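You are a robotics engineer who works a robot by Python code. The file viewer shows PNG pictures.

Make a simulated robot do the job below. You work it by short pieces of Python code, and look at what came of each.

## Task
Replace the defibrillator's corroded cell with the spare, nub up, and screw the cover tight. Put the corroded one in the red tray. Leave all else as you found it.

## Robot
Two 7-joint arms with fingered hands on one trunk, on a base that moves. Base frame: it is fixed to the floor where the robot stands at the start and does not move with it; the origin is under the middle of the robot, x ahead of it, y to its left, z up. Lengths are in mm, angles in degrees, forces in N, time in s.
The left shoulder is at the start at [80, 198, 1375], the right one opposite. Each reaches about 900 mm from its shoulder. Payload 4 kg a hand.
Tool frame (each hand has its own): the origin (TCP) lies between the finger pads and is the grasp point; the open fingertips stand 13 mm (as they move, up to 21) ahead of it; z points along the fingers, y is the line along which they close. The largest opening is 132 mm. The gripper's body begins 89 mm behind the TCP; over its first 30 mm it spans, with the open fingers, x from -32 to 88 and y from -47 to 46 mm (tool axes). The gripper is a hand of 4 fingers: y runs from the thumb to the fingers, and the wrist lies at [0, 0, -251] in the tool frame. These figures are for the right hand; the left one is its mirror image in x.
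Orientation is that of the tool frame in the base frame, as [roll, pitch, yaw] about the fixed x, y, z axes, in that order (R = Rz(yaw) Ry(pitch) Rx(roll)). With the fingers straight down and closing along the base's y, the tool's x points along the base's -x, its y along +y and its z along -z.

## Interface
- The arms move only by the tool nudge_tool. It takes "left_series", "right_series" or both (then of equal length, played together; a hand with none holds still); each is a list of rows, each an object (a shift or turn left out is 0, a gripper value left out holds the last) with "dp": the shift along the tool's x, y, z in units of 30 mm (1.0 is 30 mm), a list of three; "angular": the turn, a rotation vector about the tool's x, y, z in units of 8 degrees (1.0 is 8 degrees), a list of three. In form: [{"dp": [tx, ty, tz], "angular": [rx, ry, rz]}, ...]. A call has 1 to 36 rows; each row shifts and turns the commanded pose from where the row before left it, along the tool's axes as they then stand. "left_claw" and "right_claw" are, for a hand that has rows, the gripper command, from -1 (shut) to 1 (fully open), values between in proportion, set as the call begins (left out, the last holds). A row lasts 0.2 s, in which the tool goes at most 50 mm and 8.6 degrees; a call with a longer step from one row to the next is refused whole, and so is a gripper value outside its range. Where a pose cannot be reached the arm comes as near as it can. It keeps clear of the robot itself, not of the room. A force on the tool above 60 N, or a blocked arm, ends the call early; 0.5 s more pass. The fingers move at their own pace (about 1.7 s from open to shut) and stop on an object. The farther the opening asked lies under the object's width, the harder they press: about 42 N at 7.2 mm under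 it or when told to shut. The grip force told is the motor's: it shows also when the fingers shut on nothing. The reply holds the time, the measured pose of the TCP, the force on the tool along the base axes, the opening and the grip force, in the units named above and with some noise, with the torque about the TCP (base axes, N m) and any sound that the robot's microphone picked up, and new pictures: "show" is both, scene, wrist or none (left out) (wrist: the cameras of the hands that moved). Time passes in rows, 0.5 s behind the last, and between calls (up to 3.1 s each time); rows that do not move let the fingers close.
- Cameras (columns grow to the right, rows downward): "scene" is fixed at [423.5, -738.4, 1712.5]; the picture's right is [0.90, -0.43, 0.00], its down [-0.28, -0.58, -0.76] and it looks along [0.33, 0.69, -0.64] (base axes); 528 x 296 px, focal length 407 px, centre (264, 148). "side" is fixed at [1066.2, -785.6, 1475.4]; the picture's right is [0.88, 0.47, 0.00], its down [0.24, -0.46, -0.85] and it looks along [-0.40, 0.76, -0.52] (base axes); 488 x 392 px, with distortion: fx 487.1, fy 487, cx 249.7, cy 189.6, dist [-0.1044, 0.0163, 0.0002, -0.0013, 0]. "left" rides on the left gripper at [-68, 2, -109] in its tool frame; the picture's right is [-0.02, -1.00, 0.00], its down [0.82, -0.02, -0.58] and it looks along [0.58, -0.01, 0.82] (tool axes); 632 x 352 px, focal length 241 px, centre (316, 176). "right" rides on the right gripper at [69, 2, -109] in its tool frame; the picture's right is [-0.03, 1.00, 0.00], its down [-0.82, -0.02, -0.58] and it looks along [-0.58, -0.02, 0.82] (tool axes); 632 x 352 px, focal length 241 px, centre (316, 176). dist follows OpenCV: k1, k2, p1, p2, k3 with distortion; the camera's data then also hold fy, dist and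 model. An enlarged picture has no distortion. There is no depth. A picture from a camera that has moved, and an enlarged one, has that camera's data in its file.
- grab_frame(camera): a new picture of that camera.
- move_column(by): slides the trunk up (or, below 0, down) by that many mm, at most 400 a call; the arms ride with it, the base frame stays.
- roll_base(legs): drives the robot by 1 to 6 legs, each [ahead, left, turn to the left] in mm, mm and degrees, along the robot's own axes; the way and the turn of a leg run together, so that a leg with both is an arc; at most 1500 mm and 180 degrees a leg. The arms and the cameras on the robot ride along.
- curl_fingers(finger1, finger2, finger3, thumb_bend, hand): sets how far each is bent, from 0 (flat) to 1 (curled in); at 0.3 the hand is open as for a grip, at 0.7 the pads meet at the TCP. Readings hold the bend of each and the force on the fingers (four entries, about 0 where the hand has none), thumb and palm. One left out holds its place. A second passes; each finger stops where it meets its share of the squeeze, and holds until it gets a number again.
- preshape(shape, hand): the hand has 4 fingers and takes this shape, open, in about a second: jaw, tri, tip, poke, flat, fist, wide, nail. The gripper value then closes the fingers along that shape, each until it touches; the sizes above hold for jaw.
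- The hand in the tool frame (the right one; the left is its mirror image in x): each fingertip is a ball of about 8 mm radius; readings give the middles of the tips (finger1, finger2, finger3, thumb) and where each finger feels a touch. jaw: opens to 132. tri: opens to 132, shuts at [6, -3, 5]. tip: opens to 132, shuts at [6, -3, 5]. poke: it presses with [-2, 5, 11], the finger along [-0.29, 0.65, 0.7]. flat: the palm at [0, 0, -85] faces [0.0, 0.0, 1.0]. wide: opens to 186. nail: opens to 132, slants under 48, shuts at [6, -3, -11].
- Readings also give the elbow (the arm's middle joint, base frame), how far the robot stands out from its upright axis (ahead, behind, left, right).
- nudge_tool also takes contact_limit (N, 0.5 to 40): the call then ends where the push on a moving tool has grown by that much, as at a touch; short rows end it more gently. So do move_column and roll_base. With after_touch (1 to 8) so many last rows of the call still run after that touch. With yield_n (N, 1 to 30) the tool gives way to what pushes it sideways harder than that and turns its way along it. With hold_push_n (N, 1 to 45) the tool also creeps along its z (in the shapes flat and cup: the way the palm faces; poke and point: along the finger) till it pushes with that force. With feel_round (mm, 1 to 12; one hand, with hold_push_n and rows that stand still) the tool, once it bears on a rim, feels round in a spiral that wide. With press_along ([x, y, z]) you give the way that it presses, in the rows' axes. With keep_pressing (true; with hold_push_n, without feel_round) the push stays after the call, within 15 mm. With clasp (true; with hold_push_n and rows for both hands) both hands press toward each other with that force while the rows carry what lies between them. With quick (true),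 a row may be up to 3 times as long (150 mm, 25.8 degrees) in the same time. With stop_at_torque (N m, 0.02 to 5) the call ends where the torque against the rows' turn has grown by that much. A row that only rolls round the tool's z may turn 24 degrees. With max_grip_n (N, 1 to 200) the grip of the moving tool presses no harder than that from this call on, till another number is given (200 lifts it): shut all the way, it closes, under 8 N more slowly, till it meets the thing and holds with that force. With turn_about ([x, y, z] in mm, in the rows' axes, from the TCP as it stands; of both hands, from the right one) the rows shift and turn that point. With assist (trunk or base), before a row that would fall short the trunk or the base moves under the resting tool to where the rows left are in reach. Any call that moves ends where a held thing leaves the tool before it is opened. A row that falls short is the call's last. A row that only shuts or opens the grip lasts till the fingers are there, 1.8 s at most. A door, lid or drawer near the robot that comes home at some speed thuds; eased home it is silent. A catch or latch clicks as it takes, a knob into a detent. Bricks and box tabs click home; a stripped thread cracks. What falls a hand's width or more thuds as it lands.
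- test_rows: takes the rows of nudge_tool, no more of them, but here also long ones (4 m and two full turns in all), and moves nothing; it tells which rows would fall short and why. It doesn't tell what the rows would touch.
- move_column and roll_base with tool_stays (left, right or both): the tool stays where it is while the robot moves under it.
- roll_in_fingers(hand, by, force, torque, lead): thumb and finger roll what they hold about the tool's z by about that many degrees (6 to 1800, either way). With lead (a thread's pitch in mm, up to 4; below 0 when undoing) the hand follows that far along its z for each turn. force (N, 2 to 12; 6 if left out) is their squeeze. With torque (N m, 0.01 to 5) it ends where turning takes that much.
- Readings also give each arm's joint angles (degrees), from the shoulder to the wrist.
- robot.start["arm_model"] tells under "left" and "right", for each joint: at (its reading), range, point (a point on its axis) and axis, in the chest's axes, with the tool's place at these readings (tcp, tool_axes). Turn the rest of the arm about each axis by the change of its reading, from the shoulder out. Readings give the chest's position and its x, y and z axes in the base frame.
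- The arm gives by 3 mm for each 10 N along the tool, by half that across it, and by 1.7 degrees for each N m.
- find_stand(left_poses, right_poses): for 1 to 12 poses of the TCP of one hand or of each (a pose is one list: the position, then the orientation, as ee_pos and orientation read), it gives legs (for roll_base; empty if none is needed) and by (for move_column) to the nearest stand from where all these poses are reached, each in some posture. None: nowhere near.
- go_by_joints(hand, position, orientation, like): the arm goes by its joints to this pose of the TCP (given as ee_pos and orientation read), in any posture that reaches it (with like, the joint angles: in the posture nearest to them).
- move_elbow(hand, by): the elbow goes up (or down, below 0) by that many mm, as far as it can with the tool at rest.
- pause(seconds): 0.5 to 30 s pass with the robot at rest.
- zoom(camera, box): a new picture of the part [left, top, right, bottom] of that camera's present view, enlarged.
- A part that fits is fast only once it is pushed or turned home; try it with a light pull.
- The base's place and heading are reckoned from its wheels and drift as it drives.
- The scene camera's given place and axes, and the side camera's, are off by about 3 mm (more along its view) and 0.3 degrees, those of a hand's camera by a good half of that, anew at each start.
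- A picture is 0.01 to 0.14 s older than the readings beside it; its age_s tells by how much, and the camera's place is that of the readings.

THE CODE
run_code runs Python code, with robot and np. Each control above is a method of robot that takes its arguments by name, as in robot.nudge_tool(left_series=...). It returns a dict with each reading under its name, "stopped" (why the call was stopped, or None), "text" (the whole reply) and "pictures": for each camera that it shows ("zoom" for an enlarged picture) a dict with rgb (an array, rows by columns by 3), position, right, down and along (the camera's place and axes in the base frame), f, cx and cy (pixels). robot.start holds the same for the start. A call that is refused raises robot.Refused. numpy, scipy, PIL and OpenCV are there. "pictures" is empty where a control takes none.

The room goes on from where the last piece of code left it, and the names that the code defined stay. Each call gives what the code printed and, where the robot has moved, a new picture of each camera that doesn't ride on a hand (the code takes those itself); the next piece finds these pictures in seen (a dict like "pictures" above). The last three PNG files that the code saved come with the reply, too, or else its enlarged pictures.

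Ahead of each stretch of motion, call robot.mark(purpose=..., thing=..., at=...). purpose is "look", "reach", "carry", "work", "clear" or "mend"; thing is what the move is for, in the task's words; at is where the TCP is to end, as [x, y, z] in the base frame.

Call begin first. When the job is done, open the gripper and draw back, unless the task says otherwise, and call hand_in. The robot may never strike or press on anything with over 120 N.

Request:
begin()

```text
The code runs in /workdir/runs/start0.
t: 0.0
left_ee_pos: [423.4, 431.1, 993.1]
left_orientation: [179.8, 0.0, 179.9]
left_contact_force: [0.1, 0.1, -0.3]
left_moment: [0.02, 0.03, 0.01]
left_opening: 131.9
left_finger_force: 0.0
left_shape: jaw
left_bend: [0.3, 0.3, 0.3, 0.3]
left_finger forces: [0.0, 0.0, 0.0, 0.0, 0.0, 0.0]
left_fingertips: [[-18.4, 73.9, 5.1], [17.3, 73.6, 4.7], [18.0, -74.3, 5.1], [-18.2, -73.4, 5.7]]
left_joint angles: [34.2, -12.9, 68.8, 59.5, 65.9, -154.8, 121.7]
left_elbow: [180.7, 263.8, 1148.2]
right_ee_pos: [317.5, -24.1, 1025.5]
right_orientation: [-180.0, -0.1, -179.9]
right_contact_force: [0.1, 0.1, -0.1]
right_moment: [0.0, 0.03, 0.01]
right_opening: 132.1
right_finger_force: 0.0
right_shape: jaw
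right_bend: [0.3, 0.3, 0.3, 0.3]
right_finger forces: [0.1, 0.0, 0.0, 0.0, 0.0, 0.0]
right_fingertips: [[17.7, 74.3, 5.1], [-18.9, 73.3, 4.5], [-17.3, -73.6, 5.0], [18.1, -74.0, 5.6]]
right_joint angles: [-36.2, -51.2, 91.8, 77.4, 105.8, 163.9, 52.0]
right_elbow: [85.6, -196.4, 1166.1]
trunk travel left (down, up): [-784.0, 56.0]
robot x, y, heading: [0.5, 1.9, 0.0]
stands out: [518.0, 275.0, 514.0, 356.0]
chest position: [1.2, 2.3, 1373.7]
chest axes: [[1.0, 0.0, -0.0013], [0.0, 1.0, -0.0008], [0.0013, 0.0008, 1.0]]
at 0 s; pictures: scene, side
```

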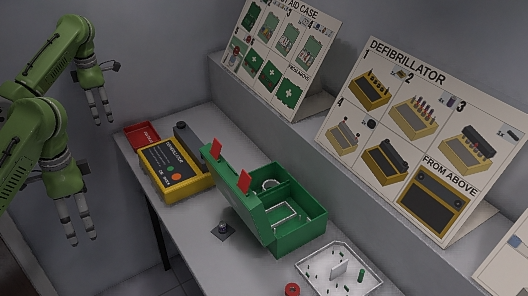

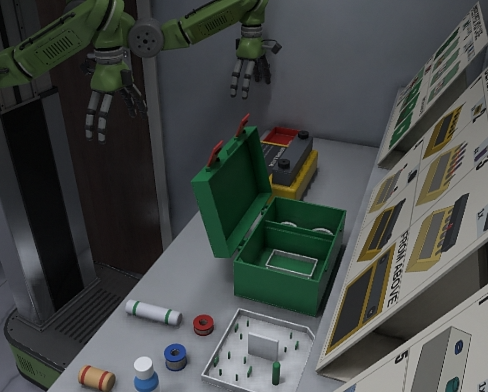

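```python
from PIL import Image
import os
print(robot.start.keys())
def save(p,name,scale=1):
    im=Image.fromarray(p['rgb'] if isinstance(p,dict) else p)
    if scale!=1: im=im.resize((int(im.width*scale),int(im.height*scale)),Image.LANCZOS)
    im.save(name)
z=robot.zoom(camera='scene',box=[310,30,528,250]); save(z['pictures']['zoom'],'a.png'); print(z['pictures']['zoom']['rgb'].shape)
z=robot.zoom(camera='scene',box=[110,105,250,250]); save(z['pictures']['zoom'],'b.png')
z=robot.zoom(camera='side',box=[240,110,340,210]); save(z['pictures']['zoom'],'c.png')
print(z['text'])
print(robot.start['arm_model'])
```

```text
dict_keys(['stopped', 'text', 't', 'left_ee_pos', 'left_orientation', 'left_contact_force', 'left_moment', 'left_opening', 'left_finger_force', 'left_shape', 'left_bend', 'left_finger forces', 'left_fingertips', 'left_joint angles', 'left_elbow', 'right_ee_pos', 'right_orientation', 'right_contact_force', 'right_moment', 'right_opening', 'right_finger_force', 'right_shape', 'right_bend', 'right_finger forces', 'right_fingertips', 'right_joint angles', 'right_elbow', 'trunk travel left (down, up)', 'robot x, y, heading', 'stands out', 'chest position', 'chest axes', 'pictures', 'arm_model'])
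(296, 528, 3)
3.89 times; it has an f, cx and cy of its own
{'left': {'at': [34.2, -12.87, 68.85, 59.5, 65.87, -154.81, 121.67], 'range': [[-107.0, 107.0], [-66.0, 124.0], [-26.0, 95.0], [2.0, 147.0], [-164.0, 164.0], [-164.0, 164.0], [-172.0, 172.0]], 'point': [[78.1, 196.4, 100.4], [78.2, 196.4, 0.4], [47.5, 175.5, -163.4], [179.4, 265.2, -227.3], [265.1, 323.4, -217.6], [419.9, 428.6, -128.1], [420.1, 428.8, -198.1]], 'axis': [[-0.0013, -0.0008, 1.0], [0.562, -0.8271, 0.0001], [0.562, -0.8271, 0.0001], [0.562, -0.8271, 0.0001], [-0.7462, -0.5071, -0.4314], [-0.4563, -0.738, 0.4972], [-0.0024, -0.0026, 1.0]], 'slides': [False, False, False, False, False, False, False], 'tcp': [420.5, 429.3, -379.5], 'tool_axes': [[-1.0, 0.0007, -0.0024], [0.0007, 1.0, 0.0026], [0.0024, 0.0026, -1.0]]}, 'right': {'at': [-36.15, -51.19, 91.81, 77.43, 105.8, 163.87, 51.96], 'range': [[-107.0, 107.0], [-66.0, 124.0], [-26.0, 95.0], [2.0, 147.0], [-164.0, 164.0], [-164.0, 164.0], [-172.0, 172.0]], 'point': [[78.1, -198.7, 100.1], [78.2, -198.6, 0.1], [-27.3, -275.7, -105.4], [83.2, -195.0, -209.2], [166.5, -134.2, -194.9], [314.2, -26.3, -97.0], [314.3, -26.2, -167.0]], 'axis': [[0.0013, 0.0008, -1.0], [0.5899, -0.8075, 0.0001], [0.5899, -0.8075, 0.0001], [0.5899, -0.8075, 0.0001], [0.712, 0.5202, 0.4717], [0.5344, 0.6823, -0.4988], [0.0016, 0.0008, -1.0]], 'slides': [False, False, False, False, False, False, False], 'tcp': [314.6, -26.1, -348.4], 'tool_axes': [[-1.0, 0.0, -0.0016], [0.0, 1.0, 0.0008], [0.0016, 0.0008, -1.0]]}}
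at 0 s; pictures: a.png, b.png, c.png
```

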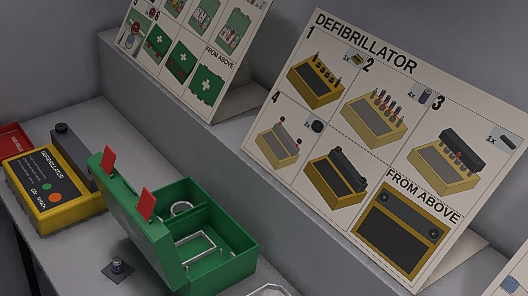

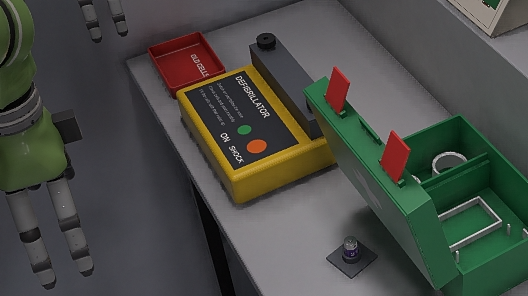

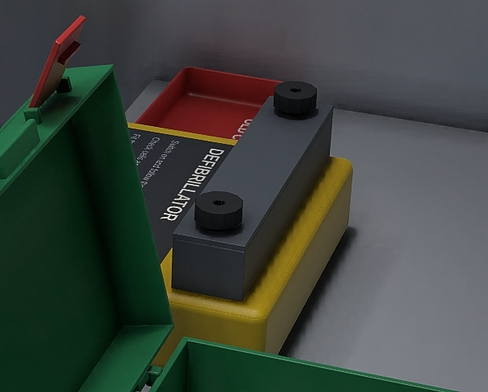

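```python
z=robot.zoom(camera='scene',box=[335,55,445,135]); save(z['pictures']['zoom'],'a.png',2)
z=robot.zoom(camera='scene',box=[315,100,425,185]); save(z['pictures']['zoom'],'b.png',2)
z=robot.zoom(camera='scene',box=[395,115,520,240]); save(z['pictures']['zoom'],'c.png',2)
```

```text
at 0 s; pictures: a.png, b.png, c.png
```

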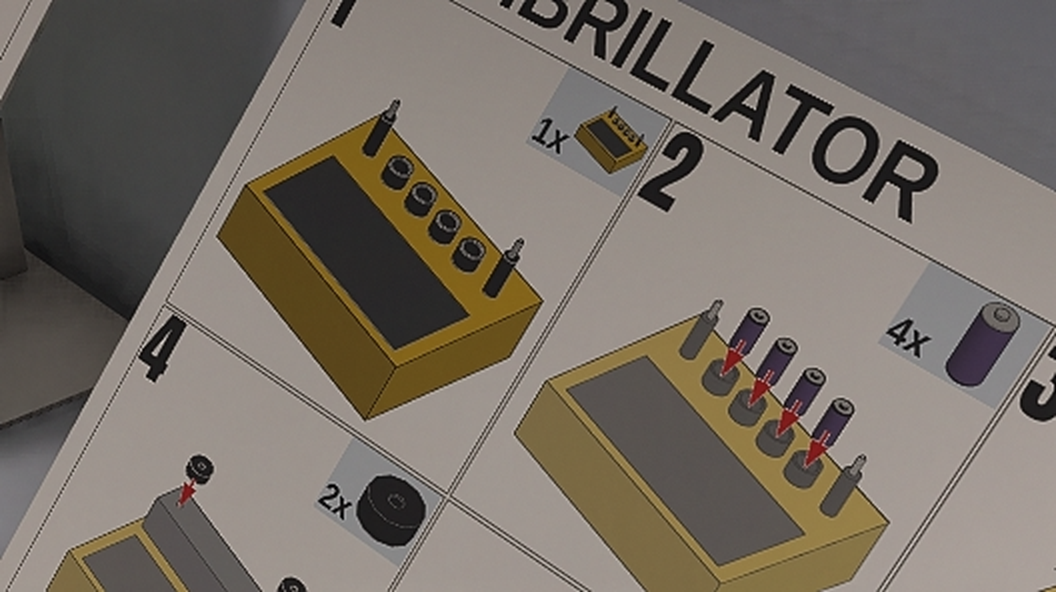

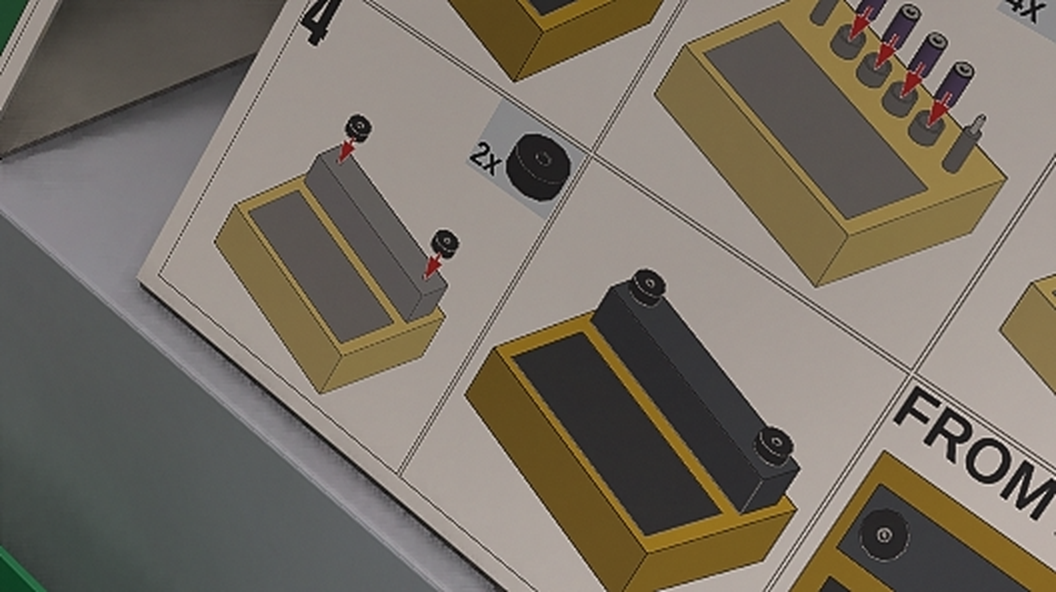

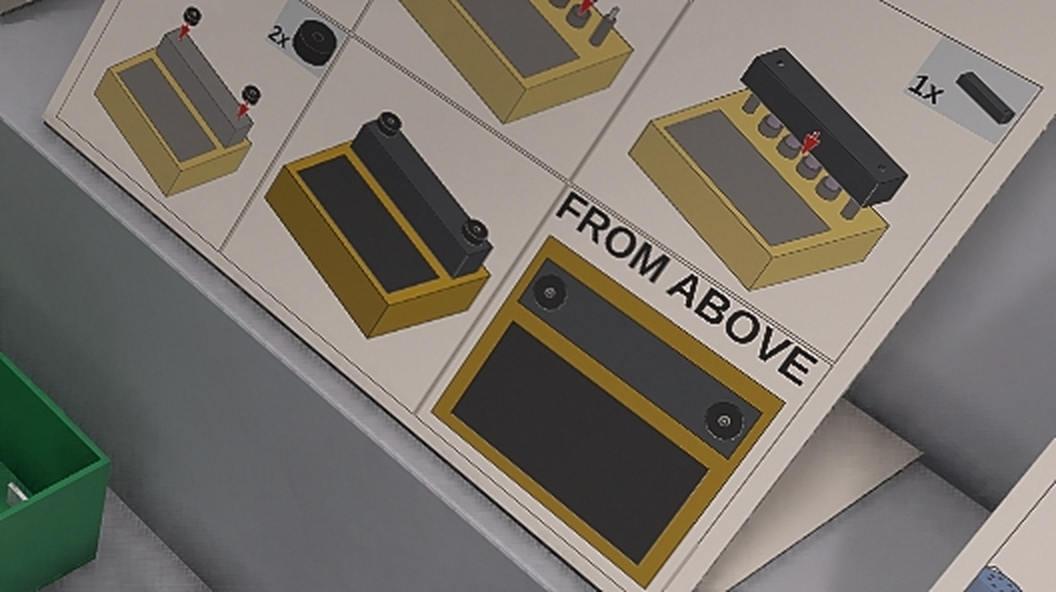

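```python
z=robot.zoom(camera='scene',box=[120,115,220,205]); save(z['pictures']['zoom'],'a.png',2)
z=robot.zoom(camera='scene',box=[190,205,260,250]); save(z['pictures']['zoom'],'b.png',2)
f=robot.grab_frame(camera='left'); save(f['pictures']['left'],'c.png',2)
print(f['pictures']['left'].keys())
```

```text
dict_keys(['position', 'right', 'down', 'along', 'f', 'cx', 'cy', 'age_s', 'rgb'])
at 0 s; pictures: a.png, b.png, c.png
```

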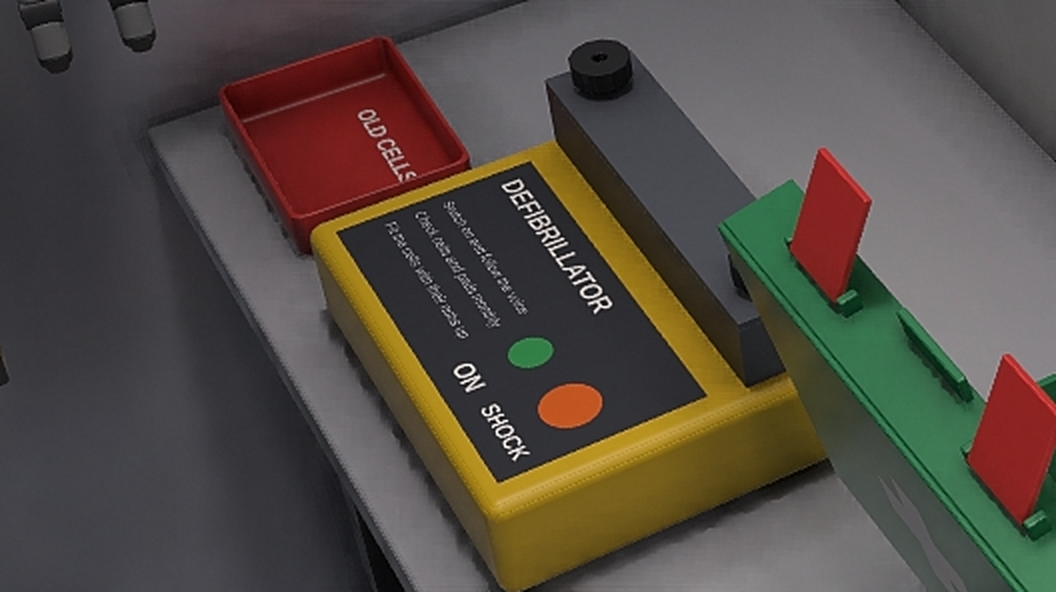

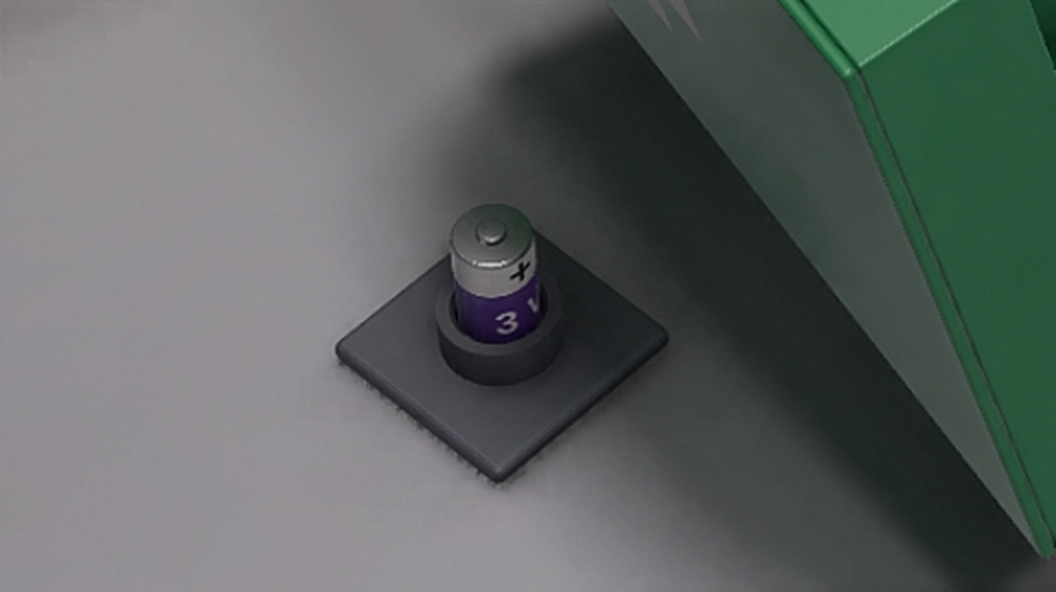

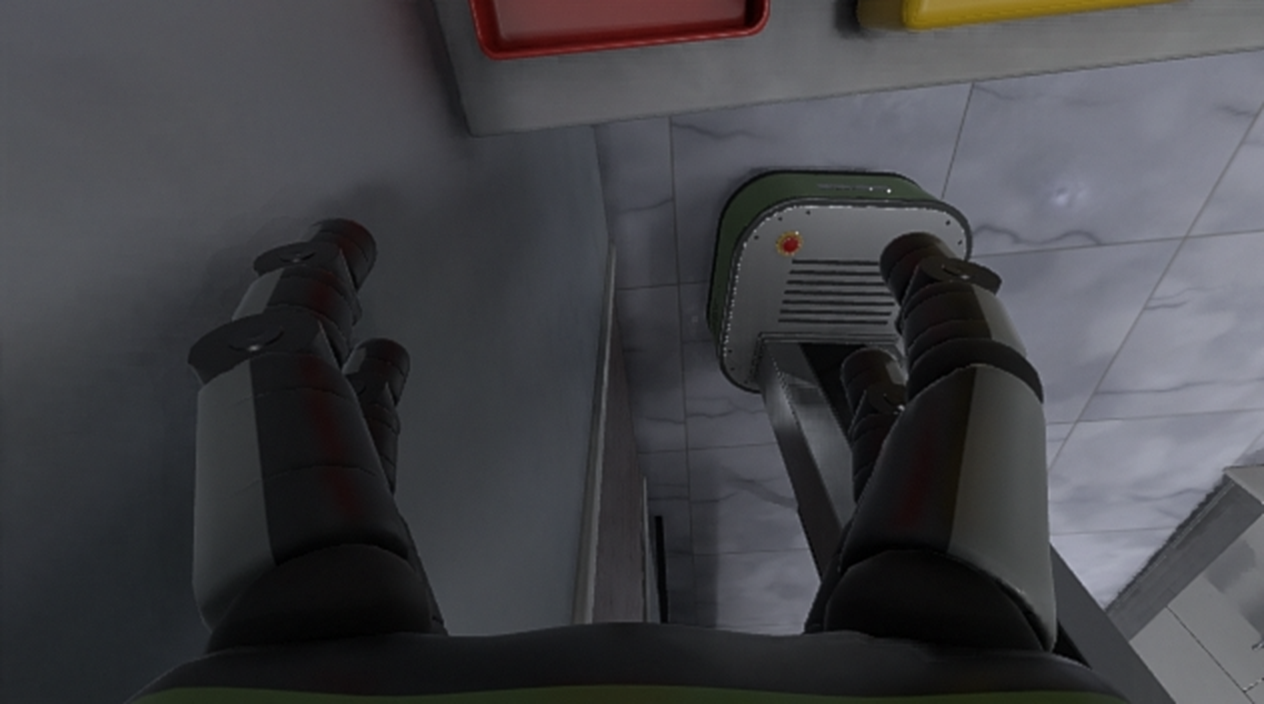

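```python
f=robot.grab_frame(camera='right'); R0=f['pictures']['right']; save(R0,'c.png',2)
def cam(p): return {k:(np.round(v,4).tolist() if not np.isscalar(v) else v) for k,v in p.items() if k!='rgb'}
print(cam(R0))
zs=robot.zoom(camera='scene',box=[120,115,220,205])['pictures']['zoom']; save(zs,'a.png',2); print(cam(zs))
zd=robot.zoom(camera='side',box=[250,115,331,200])['pictures']['zoom']; save(zd,'b.png',2); print(cam(zd))
print(cam(robot.start['pictures']['scene']),cam(robot.start['pictures']['side']))
```

```text
{'position': [247.8, -23.2, 1135.3], 'right': [0.025, 0.9997, -0.0014], 'down': [0.816, -0.0196, 0.5777], 'along': [0.5775, -0.0155, -0.8163], 'f': 241.4, 'cx': 316.0, 'cy': 176.0, 'age_s': 0.046}
{'position': [423.5, -738.4, 1712.5], 'right': [0.9018, -0.4322, 0.0], 'down': [-0.2787, -0.5814, -0.7644], 'along': [0.3304, 0.6893, -0.6447], 'f': 1337.3, 'cx': 573.2, 'cy': 108.5, 'age_s': 0.096}
{'position': [1066.2, -785.6, 1475.4], 'right': [0.8837, 0.4681, 0.0], 'down': [0.2432, -0.4591, -0.8544], 'along': [-0.3999, 0.7551, -0.5196], 'f': 2230.3, 'cx': 55.9, 'cy': 343.7, 'age_s': 0.089}
{'position': [423.5, -738.4, 1712.5], 'right': [0.9018, -0.4322, 0.0], 'down': [-0.2787, -0.5814, -0.7644], 'along': [0.3304, 0.6893, -0.6447], 'f': 406.6, 'cx': 264.0, 'cy': 148.0, 'age_s': 0.096} {'position': [1066.2, -785.6, 1475.4], 'right': [0.8837, 0.4681, 0.0], 'down': [0.2432, -0.4591, -0.8544], 'along': [-0.3999, 0.7551, -0.5196], 'f': 487.1, 'cx': 249.7, 'cy': 189.6, 'fy': 487.0, 'dist': [-0.1044, 0.0163, 0.0002, -0.0013, 0.0], 'model': 'radial', 'age_s': 0.089}
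at 0 s; pictures: c.png, a.png, b.png
```

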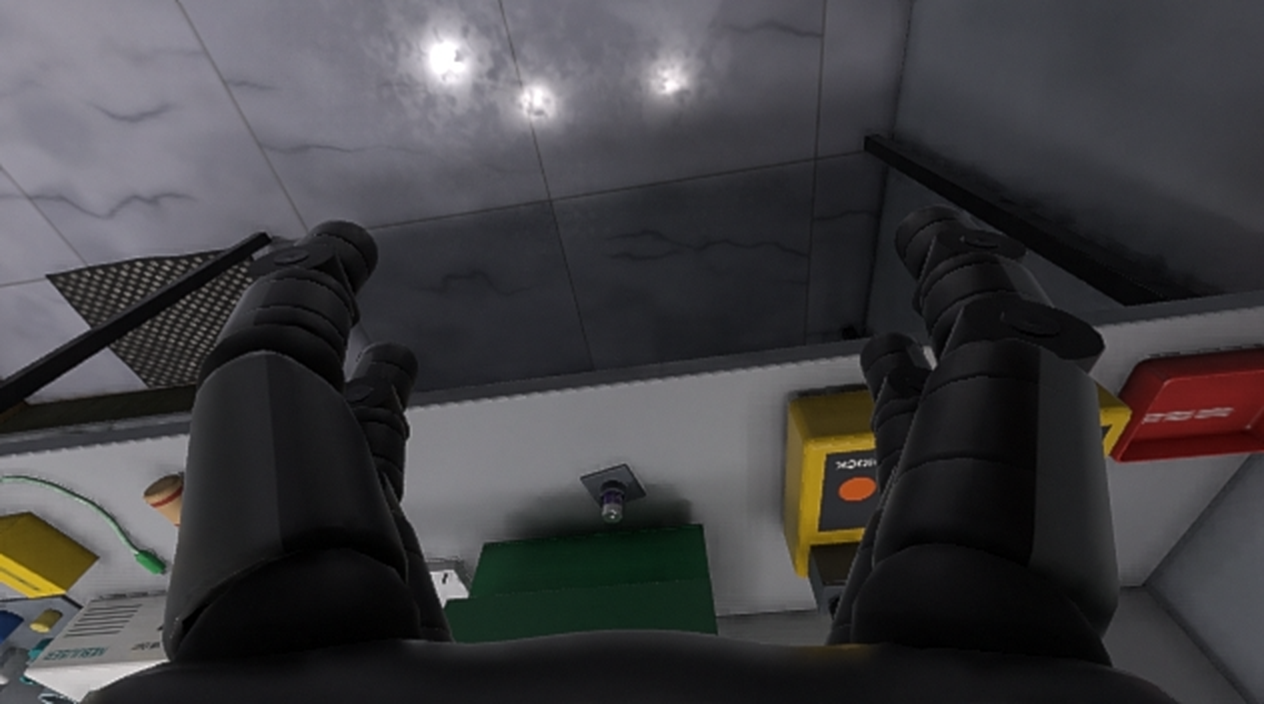

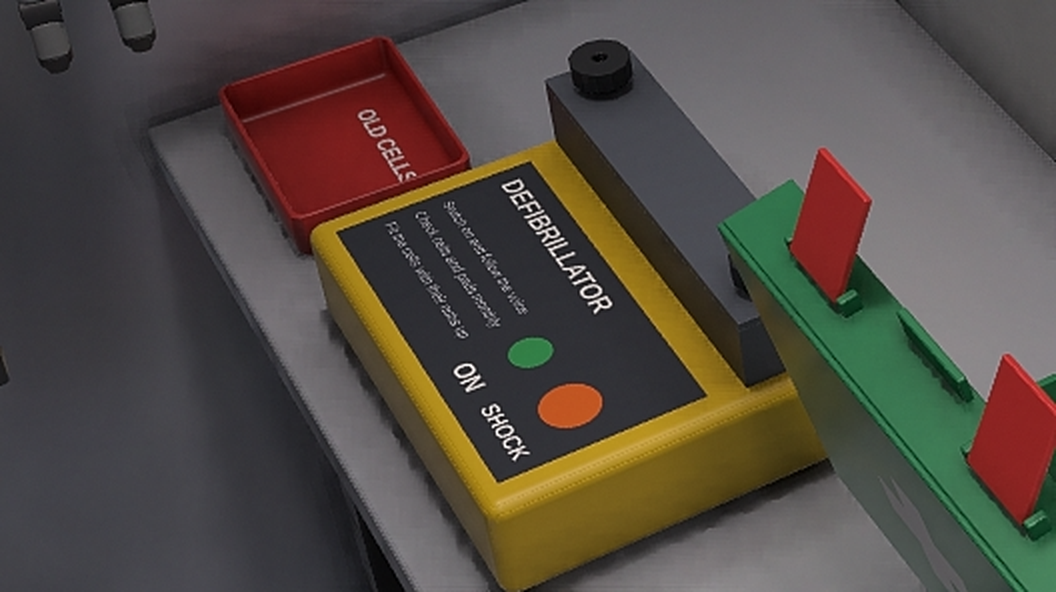

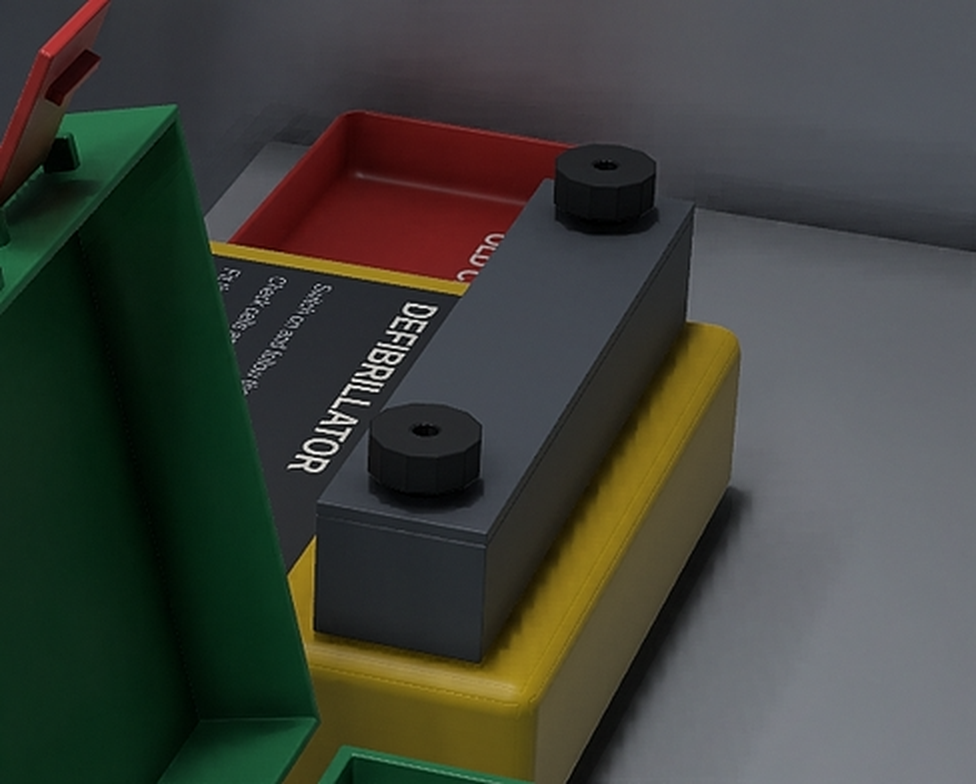

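```python
def ray(p,u,v,s=1):
    # u,v in picture scaled by s
    u=(u+0.5)/s-0.5; v=(v+0.5)/s-0.5
    if 'dist' in p:
        import cv2
        K=np.array([[p['f'],0,p['cx']],[0,p['fy'],p['cy']],[0,0,1]])
        x,y=cv2.undistortPoints(np.array([[[u,v]]],float),K,np.array(p['dist'])).ravel()
    else:
        x=(u-p['cx'])/p['f']; y=(v-p['cy'])/p['f']
    d=np.array(p['along'])+x*np.array(p['right'])+y*np.array(p['down'])
    return np.array(p['position'],float), d/np.linalg.norm(d)
def tri(*rays):
    A=np.zeros((3,3)); b=np.zeros(3)
    for o,d in rays:
        M=np.eye(3)-np.outer(d,d); A+=M; b+=M@o
    P=np.linalg.solve(A,b)
    return P,[round(float(np.linalg.norm(np.cross(P-o,d))),1) for o,d in rays]
def onz(r,z):
    o,d=r; return o+d*(z-o[2])/d[2]
def proj(p,P,s=1):
    q=np.array(P,float)-np.array(p['position'])
    zc=q@np.array(p['along']); u=p['cx']+p['f']*(q@np.array(p['right']))/zc; v=p['cy']+p['f']*(q@np.array(p['down']))/zc
    return np.array([(u+0.5)*s-0.5,(v+0.5)*s-0.5])
np.set_printoptions(precision=1,suppress=True)
print('far knob',tri(ray(zs,599,57,2),ray(zd,605,164,2)))
print('cover far-left top',tri(ray(zs,545,81,2),ray(zd,545,181,2)))
print('cover near-left top',tri(ray(zs,738,323,2),ray(zd,317,504,2)))
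print('cover near-left bottom',tri(ray(zs,746,385,2),ray(zd,314,630,2)))
print('tray corner',tri(ray(zs,223,88,2),ray(zd,350,112,2)))
print('lid corner',tri(ray(zs,794,181,2),ray(zd,176,105,2)))
zc=robot.zoom(camera='scene',box=[190,205,260,250])['pictures']['zoom']
print('spare',tri(ray(zc,491,231,2),ray(R0,612,513,2)))
print('plate corner',tri(ray(zc,336,348,2),ray(R0,625,464,2)))
print('orange',tri(ray(zs,570,406,2),ray(R0,857,489,2)))
```

```text
far knob (array([637. , 327.1, 930.6]), [2.7, 2.7])
cover far-left top (array([612. , 343.6, 912.9]), [2.8, 2.8])
cover near-left top (array([639.3, 130.7, 914.9]), [2.4, 2.4])
cover near-left bottom (array([639.3, 131. , 876.8]), [2.5, 2.5])
tray corner (array([471.1, 510.6, 840.2]), [3.0, 3.0])
lid corner (array([ 645.1,   36.7, 1064.2]), [2.9, 2.9])
spare (array([627.7, -52.5, 855. ]), [0.6, 0.6])
plate corner (array([595.9, -40.5, 822.9]), [1.8, 1.8])
orange (array([562.4, 145.9, 882.4]), [2.3, 2.3])
at 0 s; pictures: 014_zoom.png
```

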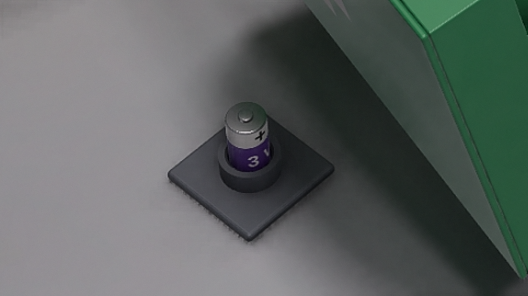

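```python
z1=robot.zoom(camera='scene',box=[190,130,340,270])['pictures']['zoom']; save(z1,'a.png',2)
z2=robot.zoom(camera='side',box=[180,100,360,320])['pictures']['zoom']; save(z2,'b.png',2)
z3=robot.zoom(camera='right',box=[200,190,420,330])['pictures']['zoom']; save(z3,'c.png',2)
```

```text
at 0 s; pictures: a.png, b.png, c.png
```

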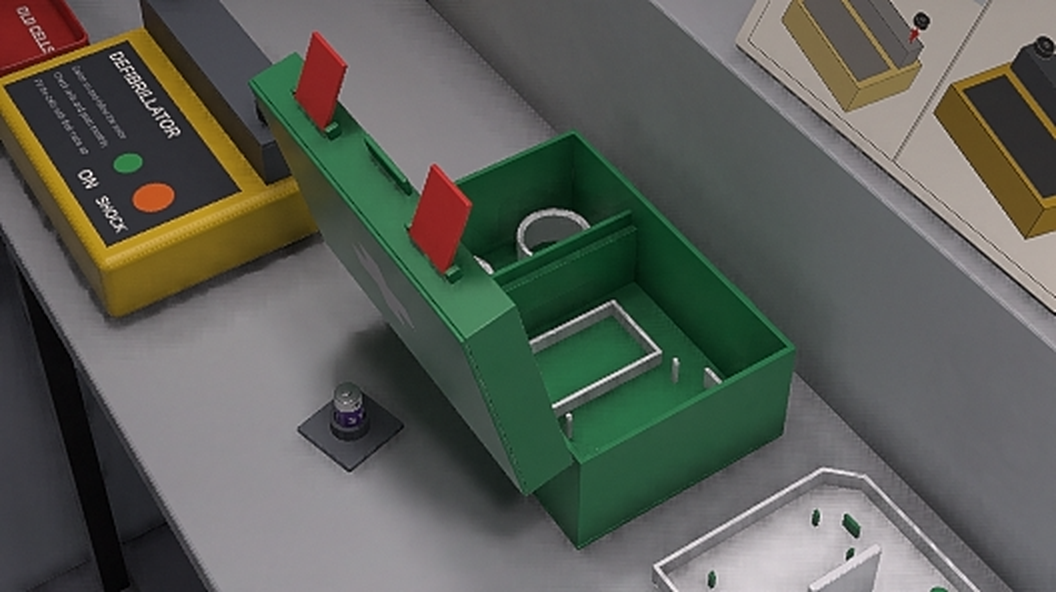

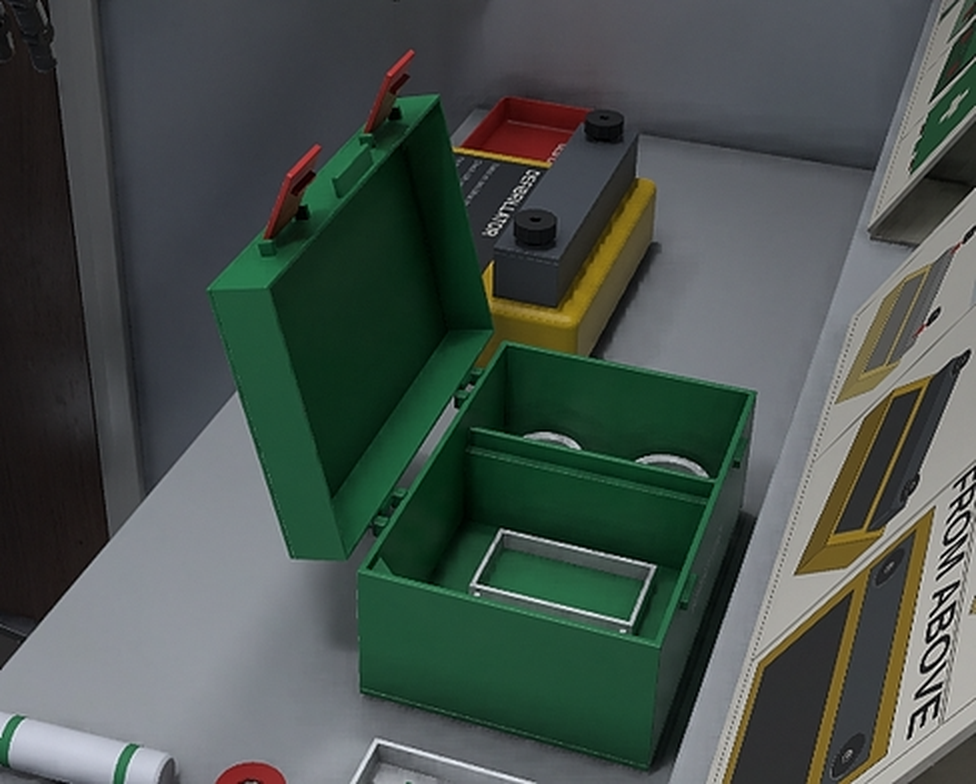

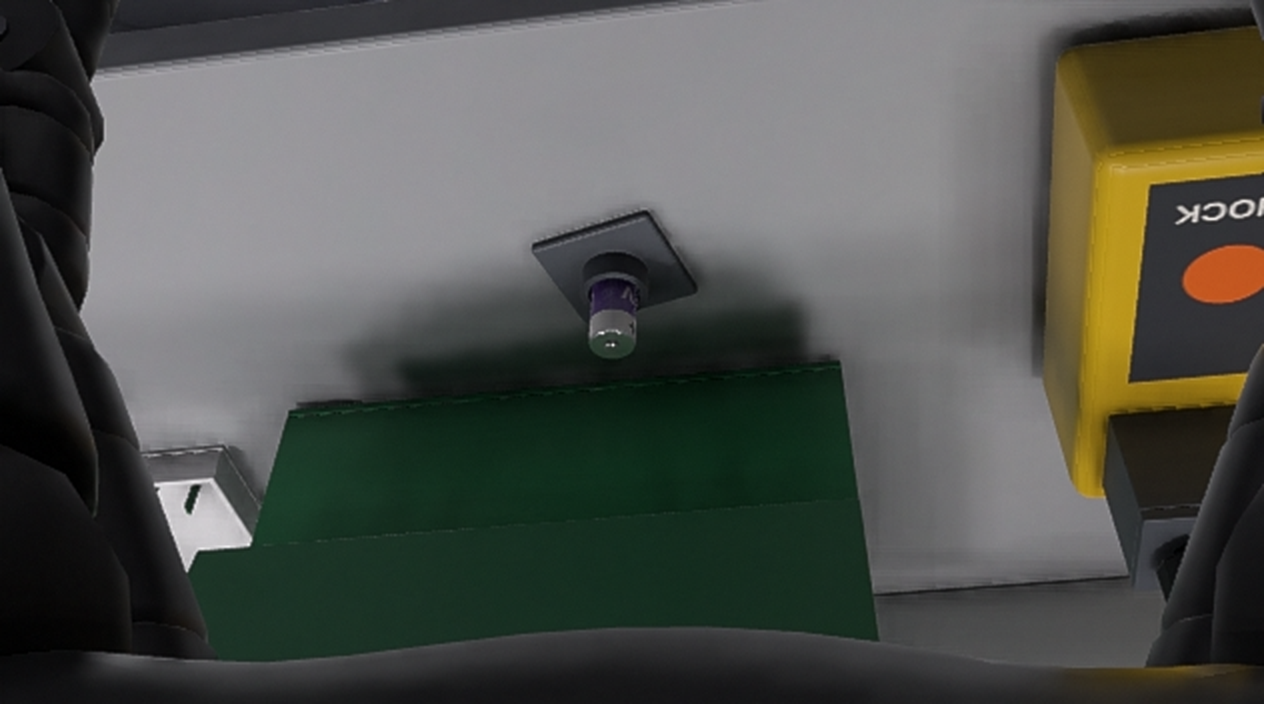

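```python
print('lid top outer near',tri(ray(z1,466,338,2),ray(z2,208,291,2)))
print('lid top inner near',tri(ray(z1,515,307,2),ray(z2,270,289,2)))
print('lid bottom outer near',tri(ray(z1,526,494,2),ray(z2,290,558,2)), tri(ray(z1,526,494,2),ray(z3,199,552,2)))
print('lid top inner far',tri(ray(z1,296,53,2),ray(z2,438,96,2)))
print('box bottom near',tri(ray(z1,579,548,2),ray(z2,361,692,2)),tri(ray(z1,579,548,2),ray(z3,290,410,2)))
print('box top near',tri(ray(z1,579,460,2),ray(z2,359,571,2)))
print('box top far back',tri(ray(z1,575,132,2),ray(z2,755,392,2)))
print('latch near tip',tri(ray(z1,436,165,2),ray(z2,316,146,2)))
print('latch far tip',tri(ray(z1,315,32,2),ray(z2,410,52,2)))
print('lid top outer far',onz(ray(z1,248,82,2),1050))
print('box bottom far', onz(ray(z3,840,363,2),818))
print('lid bottom far', onz(ray(z3,857,498,2),890))
for n,(u,v) in dict(a=(150,128),b=(400,590),c=(525,0)).items(): print('table',n,onz(ray(zs,u,v,2),818))
for n,(u,v) in dict(a=(223,88),b=(385,38),c=(470,160),d=(295,222)).items(): print('tray',n,onz(ray(zs,u,v,2),840))
for n,(u,v) in dict(a=(312,228),b=(495,512)).items(): print('defib',n,onz(ray(zs,u,v,2),877))
for n,(u,v) in dict(a=(545,181),b=(694,205),c=(487,533),d=(317,504)).items(): print('cover',n,onz(ray(zd,u,v,2),914))
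for n,(u,v) in dict(far=(605,164),near=(425,430),nl=(370,430),nr=(482,432)).items(): print('knob',n,onz(ray(zd,u,v,2),930.6))
for n,(u,v) in dict(a=(735,335),b=(525,703)).items(): print('defib',n,onz(ray(zd,u,v,2),877))
for n,(u,v) in dict(a=(695,207),b=(975,250)).items(): print('table/wall',n,onz(ray(zd,u,v,2),818))
for n,(u,v) in dict(a=(428,0),b=(1010,590)).items(): print('table back',n,onz(ray(z1,u,v,2),818))
```

```text
lid top outer near (array([ 645.9, -206.7, 1058.3]), [2.0, 2.0])
lid top inner near (array([ 676.1, -200.4, 1063. ]), [3.6, 3.6])
lid bottom outer near (array([ 681.5, -201.8,  904. ]), [2.7, 2.7]) (array([ 681.3, -203.9,  905.2]), [1.9, 1.9])
lid top inner far (array([ 644.3,   37.1, 1063.6]), [2.2, 2.2])
box bottom near (array([ 719.5, -197.1,  822.5]), [3.1, 3.1]) (array([ 719.3, -199.2,  823.1]), [1.9, 1.9])
box top near (array([ 719. , -194.7,  904.9]), [2.4, 2.4])
box top far back (array([846. ,  60.1, 904.2]), [3.0, 3.0])
latch near tip (array([ 663.5, -132.4, 1107.3]), [2.2, 2.2])
latch far tip (array([ 646. ,   -0.3, 1105.5]), [1.8, 1.8])
lid top outer far [ 612.5   36.6 1050. ]
box bottom far [701.1  41.  818. ]
lid bottom far [680.4  37.6 890. ]
table a [428.7 518.3 818. ]
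table b [470.8 129.7 818. ]
table c [643.7 546.9 818. ]
tray a [470. 506. 840.]
tray b [559.1 513.5 840. ]
tray c [573.7 388.1 840. ]
tray d [481.2 377.2 840. ]
defib a [485.2 321.8 877. ]
defib b [515.1  99.1 877. ]
cover a [612.  347.4 914. ]
cover b [657.4 352.5 914. ]
cover c [683.3 143.  914. ]
cover d [638.1 136.4 914. ]
knob far [636.3 332.9 930.6]
knob near [658.3 158.1 930.6]
knob nl [645.7 151.4 930.6]
knob nr [671.9 164.  930.6]
defib a [674.6 348.7 877. ]
defib b [702.8 127.  877. ]
table/wall a [588.4 545.8 818. ]
table/wall b [684.7 558.3 818. ]
table back a [851.7 344.8 818. ]
table back b [ 937.9 -335.   818. ]
at 0 s; pictures: none, as the robot has not moved
```

```python
from scipy.spatial.transform import Rotation as Rot, Slerp
S={'r':robot.start}
def keep(r):
    if 'left_ee_pos' in r: S['r']=r
    return r
def pose(h,r=None):
    r=r or S['r']
    return np.array(r[h+'_ee_pos'],float), Rot.from_euler('xyz',r[h+'_orientation'],degrees=True)
def Rdown(yaw,lean=0):
    # tool x points along base heading 'yaw'; lean>0 moves the wrist toward tool +x
    return Rot.from_euler('z',yaw,degrees=True)*Rot.from_euler('y',lean,degrees=True)*Rot.from_euler('x',180,degrees=True)
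def eul(R): return R.as_euler('xyz',degrees=True).tolist()
def rows_from(P0,R0,poses):
    rows=[]
    for P,R in poses:
        rows.append({'dp':(R0.inv().apply(P-P0)/30).tolist(),'angular':(np.degrees((R0.inv()*R).as_rotvec())/8).tolist()})
        P0,R0=P,R
    return rows
def path(P0,R0,wps,v=35,w=7.5,blend=25,n=None,ease=True):
    pts=[(P0,R0)]+[(np.array(P,float),R) for P,R in wps]
    # dense polyline in cost units (rows)
    Ps=[P0];Rs=[R0]
    cs=[0.]
    for (Pa,Ra),(Pb,Rb) in zip(pts[:-1],pts[1:]):
        rv=(Ra.inv()*Rb).as_rotvec()
        c=max(np.linalg.norm(Pb-Pa)/v,np.degrees(np.linalg.norm(rv))/w,1e-3)
        m=max(2,int(c*40))
        for i in range(1,m+1):
            Ps.append(Pa+(Pb-Pa)*i/m); Rs.append(Ra*Rot.from_rotvec(rv*i/m)); cs.append(cs[-1]+c/m)
    Ps=np.array(Ps); cs=np.array(cs)
    if len(pts)>2 and blend>0:
        k=int(blend/v*40); Q=Ps.copy()
        for i in range(len(Ps)):
            j=min(k,i,len(Ps)-1-i); Q[i]=Ps[i-j:i+j+1].mean(0)
        Ps=Q
    T=cs[-1]
    if n is None: n=int(np.ceil(T))+(2 if ease and T>1.5 else 0)
    n=max(n,1)
    wt=np.ones(n)
    if ease and n>=4: wt[0]=wt[-1]=0.35; wt[1]=wt[-2]=0.75
    s=np.cumsum(wt)/wt.sum()*T
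    out=[]
    for x in s:
        i=min(np.searchsorted(cs,x-1e-9),len(cs)-1); out.append((Ps[i],Rs[i]))
    out[-1]=pts[-1]
    return out
def brief(r,h):
    print('t',r['t'],'stop:',r['stopped'],'|',h,'pos',r[h+'_ee_pos'],'ori',r[h+'_orientation'],'F',r[h+'_contact_force'],'M',r[h+'_moment'],'open',r[h+'_opening'],'grip',r[h+'_finger_force'])
    for l in r['text'].split('\n'):
        if not (l.startswith(('left_','right_','t:','trunk','robot x','stands','chest'))) and l.strip(): print('   >',l)
def claw(mm): return float(np.clip(mm/132*2-1,-1,1))
def go(h,wps,open_mm=None,v=35,w=7.5,blend=25,n=None,still=0,test=False,ease=True,**kw):
    P0,R0=pose(h)
    rows=rows_from(P0,R0,path(P0,R0,wps,v,w,blend,n,ease))+[{'dp':[0,0,0]}]*still
    if test:
        print(len(rows),robot.test_rows(**{h+'_series':rows})['text']); return
    a={h+'_series':rows}
    if open_mm is not None: a[h+'_claw']=claw(open_mm)
    r=keep(robot.nudge_tool(**a,**kw)); brief(r,h); return r
TH=7.3
U=np.array([np.cos(np.radians(TH)),np.sin(np.radians(TH)),0]); V=np.array([-U[1],U[0],0]); Z=np.array([0,0,1.])
RL=Rdown(90+TH)
print(eul(RL), RL.as_matrix())
L=[[637,331,925]+eul(RL),[658,156,925]+eul(RL),[762,258,850]+eul(RL),[525,440,860]+eul(RL),[650,430,830]+eul(RL)]
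Rr=[[628,-52,850]+eul(Rdown(180+TH,25)),[641,290,905]+eul(Rdown(240,25))]
print(Rdown(180,25).as_matrix())
print(robot.find_stand(left_poses=L,right_poses=Rr)['text'])
print('leg',onz(ray(R0,872,142,2),0))
```

```text
[180.0, 0.0, 97.3] [[-0.1  1.   0. ]
 [ 1.   0.1  0. ]
 [ 0.   0.  -1. ]]
[[-0.9  0.   0.4]
 [ 0.   1.   0. ]
 [-0.4  0.  -0.9]]
legs: [[225.0, 0.0, 0.0]]
by: -100.0
leg [496.5 496.1   0. ]
at 0 s; pictures: scene, side
```

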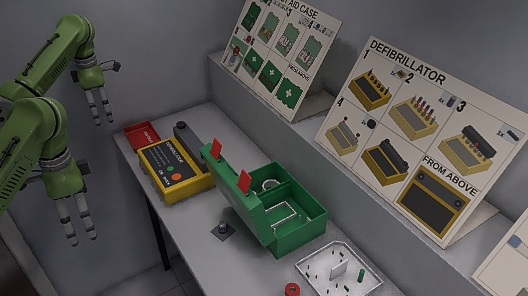

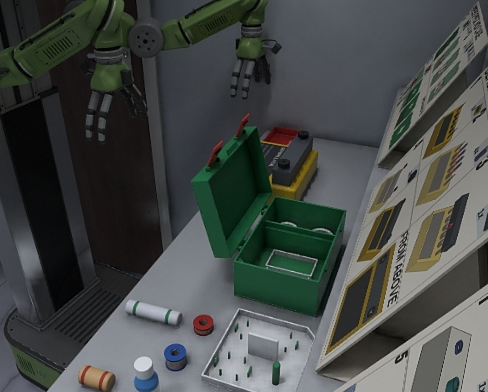

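```python
from scipy.optimize import least_squares
AM=robot.start['arm_model']
def fk(h,q,full=False):
    m=AM[h]; R=np.eye(3); t=np.zeros(3); pts=[]
    for i in range(7):
        a=np.array(m['axis'][i]); a=a/np.linalg.norm(a); p=np.array(m['point'][i])
        pts.append(R@p+t)
        Ri=Rot.from_rotvec(a*np.radians(q[i]-m['at'][i])).as_matrix()
        t=R@(p-Ri@p)+t; R=R@Ri
    P=R@np.array(m['tcp'])+t; Rt=R@np.array(m['tool_axes']).T
    return (P,Rt,pts) if full else (P,Rt)
def ik(h,P,R,chest,q0=None):
    m=AM[h]; lo,hi=np.array(m['range']).T; q0=np.array(m['at']) if q0 is None else np.array(q0)
    def f(q):
        p,r=fk(h,q); return np.r_[p+chest-P, 300*Rot.from_matrix(r@R.as_matrix().T).as_rotvec(),0.003*(q-q0)]
    s=least_squares(f,np.clip(q0,lo+.5,hi-.5),bounds=(lo,hi))
    return s.x,np.linalg.norm(s.fun[:6])
for ch in ([170,0,1374],[200,0,1374],[200,0,1314],[225,0,1274]):
    print(ch)
    for p in L:
        q,e=ik('left',np.array(p[:3]),RL,np.array(ch)); print(' L',p[:3],q,round(e,1))
    for p in Rr+[[648,240,905]+eul(Rdown(240,25))]:
        q,e=ik('right',np.array(p[:3]),Rot.from_euler('xyz',p[3:],degrees=True),np.array(ch)); print(' R',p[:3],q,round(e,1))
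```

```text
[170, 0, 1374]
 L [637, 331, 925] [  19.1   -5.3   42.4   74.8   59.  -146.6   47.2] 0.0
 L [658, 156, 925] [  -5.7   -7.3   47.    71.1   56.9 -143.9   69.9] 0.0
 L [762, 258, 850] [   6.8   22.    25.8   43.    35.9 -110.7   36.4] 0.0
 L [525, 440, 860] [  41.4  -13.9   38.9   78.6   47.2 -130.4   13.2] 0.0
 L [650, 430, 830] [  30.2    8.    31.3   53.7   37.5 -113.9   14.7] 0.0
 R [628, -52, 850] [-25.9 -34.4  54.9  73.8 147.6  83.8  85.5] 0.0
 R [641, 290, 905] [-49.4  20.2  33.7  40.2 161.1  82.4  55.1] 0.0
 R [648, 240, 905] [-45.   10.   41.1  45.8 161.4  86.5  49.2] 0.0
[200, 0, 1374]
 L [637, 331, 925] [  20.5  -10.8   43.    81.3   62.2 -150.4   48.9] 0.0
 L [658, 156, 925] [  -6.1  -13.9   48.8   77.2   59.3 -146.9   72.7] 0.0
 L [762, 258, 850] [   7.2   12.9   31.4   49.7   38.4 -115.3   38.4] 0.0
 L [525, 440, 860] [  44.6  -18.    38.9   83.3   48.  -131.6   10.7] 0.0
 L [650, 430, 830] [  32.1    1.5   34.1   59.3   39.  -116.6   14.2] 0.0
 R [628, -52, 850] [-28.6 -40.1  55.4  78.5 146.5  83.8  88.4] 0.0
 R [641, 290, 905] [-52.   14.   38.2  43.6 159.1  84.5  57.2] 0.0
 R [648, 240, 905] [-47.6   4.   45.   49.4 159.6  88.1  51.4] 0.0
[200, 0, 1314]
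 L [637, 331, 925] [  20.6  -17.3   63.8   71.5   74.3 -164.    61.1] 0.0
 L [658, 156, 925] [  -6.1  -17.7   64.    71.7   74.4 -164.    87.7] 0.0
 L [762, 258, 850] [   7.2   11.4   36.6   55.5   47.3 -130.4   47.3] 0.0
 L [525, 440, 860] [  44.6  -14.3   36.8   93.3   67.4 -156.5   30. ] 0.0
 L [650, 430, 830] [  32.1    0.7   37.7   66.5   48.8 -132.7   24. ] 0.0
 R [628, -52, 850] [-28.6 -42.3  60.1  85.7 141.9  96.2  81.8] 0.0
 R [641, 290, 905] [-52.   12.8  44.8  46.8 154.6  95.5  53.3] 0.0
 R [648, 240, 905] [-47.6   3.1  51.3  52.5 154.8  99.2  47.6] 0.0
[225, 0, 1274]
 L [637, 331, 925] [  22.   -30.6   86.1   62.5   74.3 -164.    59.7] 0.0
 L [658, 156, 925] [  -6.5  -31.5   86.5   62.9   74.4 -164.    88.2] 0.0
 L [762, 258, 850] [   7.6    5.8   42.1   63.8   58.5 -145.9   58.2] 0.0
 L [525, 440, 860] [  47.7  -26.6   58.    86.7   74.3 -164.    33.9] 0.0
 L [650, 430, 830] [  34.    -2.4   39.4   76.1   61.1 -149.2   34.5] 0.0
 R [628, -52, 850] [-31.3 -46.9  62.4  94.4 136.9 105.3  79.2] 0.0
 R [641, 290, 905] [-54.4   9.1  51.2  50.7 149.7 104.2  52. ] 0.0
 R [648, 240, 905] [-49.9  -0.7  57.4  56.5 149.8 107.8  46.4] 0.0
at 0 s; pictures: none, as the robot has not moved
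```

```python
robot.mark(purpose='reach',thing="far knob nut of the defibrillator's cover",at=[608,431,993])
r=keep(robot.roll_base(legs=[[185,0,0]])); print(r['text'])
r=keep(robot.preshape(shape='tip',hand='left')); print(r['text'])
L1=robot.grab_frame(camera='left')['pictures']['left']; save(L1,'a.png',2)
R1=robot.grab_frame(camera='right')['pictures']['right']; save(R1,'b.png',2)
```

```text
t: 2.2
left_ee_pos: [612.1, 428.9, 993.0]
left_orientation: [-179.9, -0.2, 179.8]
left_contact_force: [0.0, -0.4, 0.3]
left_moment: [0.0, 0.03, 0.01]
left_opening: 131.9
left_finger_force: 0.1
left_shape: jaw
left_bend: [0.3, 0.3, 0.3, 0.3]
left_finger forces: [0.0, 0.0, 0.0, 0.0, 0.1, 0.0]
left_fingertips: [[-18.4, 73.9, 5.1], [17.3, 73.6, 4.7], [18.0, -74.3, 5.1], [-18.2, -73.4, 5.7]]
left_joint angles: [34.2, -12.7, 68.9, 59.3, 65.9, -154.9, 121.7]
left_elbow: [367.6, 265.9, 1146.1]
right_ee_pos: [504.9, -26.5, 1025.4]
right_orientation: [-179.9, -0.2, 179.9]
right_contact_force: [0.4, -0.2, 0.2]
right_moment: [0.0, 0.04, 0.0]
right_opening: 132.1
right_finger_force: 0.2
right_shape: jaw
right_bend: [0.3, 0.3, 0.3, 0.3]
right_finger forces: [0.0, 0.2, 0.0, 0.0, 0.0, 0.0]
right_fingertips: [[17.7, 74.3, 5.1], [-18.9, 73.3, 4.5], [-17.3, -73.6, 5.0], [18.1, -74.0, 5.6]]
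right_joint angles: [-36.1, -51.2, 92.0, 77.2, 105.8, 163.9, 51.8]
right_elbow: [266.3, -193.6, 1163.6]
trunk travel left (down, up): [-784.0, 56.0]
robot x, y, heading: [187.2, -4.9, -0.1]
stands out: [520.0, 275.0, 514.0, 355.0]
chest position: [190.5, 0.2, 1374.5]
chest axes: [[1.0, -0.0035, -0.0031], [0.0035, 1.0, -0.0009], [0.0031, 0.0009, 1.0]]
t: 3.1
left_ee_pos: [610.1, 429.1, 993.2]
left_orientation: [-179.9, -0.1, 179.9]
left_contact_force: [-0.3, 0.7, -0.1]
left_moment: [-0.02, 0.02, -0.01]
left_opening: 131.9
left_finger_force: 0.0
left_shape: tip
left_bend: [0.3, 0.3, 0.3, 0.3]
left_finger forces: [0.0, 0.0, 0.0, 0.0, 0.0, 0.0]
left_fingertips: [[-18.4, 73.9, 5.1], [17.3, 73.6, 4.7], [18.0, -74.3, 5.1], [-18.2, -73.4, 5.7]]
left_joint angles: [34.2, -12.8, 69.0, 59.2, 66.0, -154.9, 121.7]
left_elbow: [367.6, 265.9, 1146.1]
right_ee_pos: [501.8, -26.9, 1024.7]
right_orientation: [-179.9, -0.1, 179.9]
right_contact_force: [0.2, 0.4, 0.1]
right_moment: [0.0, 0.01, -0.02]
right_opening: 132.1
right_finger_force: 0.1
right_shape: jaw
right_bend: [0.3, 0.3, 0.3, 0.3]
right_finger forces: [0.0, 0.0, 0.1, 0.0, 0.0, 0.0]
right_fingertips: [[17.7, 74.3, 5.1], [-18.9, 73.3, 4.5], [-17.3, -73.6, 5.0], [18.1, -74.0, 5.6]]
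right_joint angles: [-36.1, -51.3, 92.0, 77.3, 105.7, 163.9, 51.9]
right_elbow: [266.3, -193.6, 1163.6]
trunk travel left (down, up): [-784.0, 56.0]
robot x, y, heading: [187.0, -4.9, -0.1]
stands out: [518.0, 275.0, 514.0, 356.0]
chest position: [188.1, -0.2, 1375.5]
chest axes: [[1.0, -0.0035, -0.0012], [0.0035, 1.0, -0.0008], [0.0012, 0.0008, 1.0]]
at 3 s; pictures: scene, side, a.png, b.png
```

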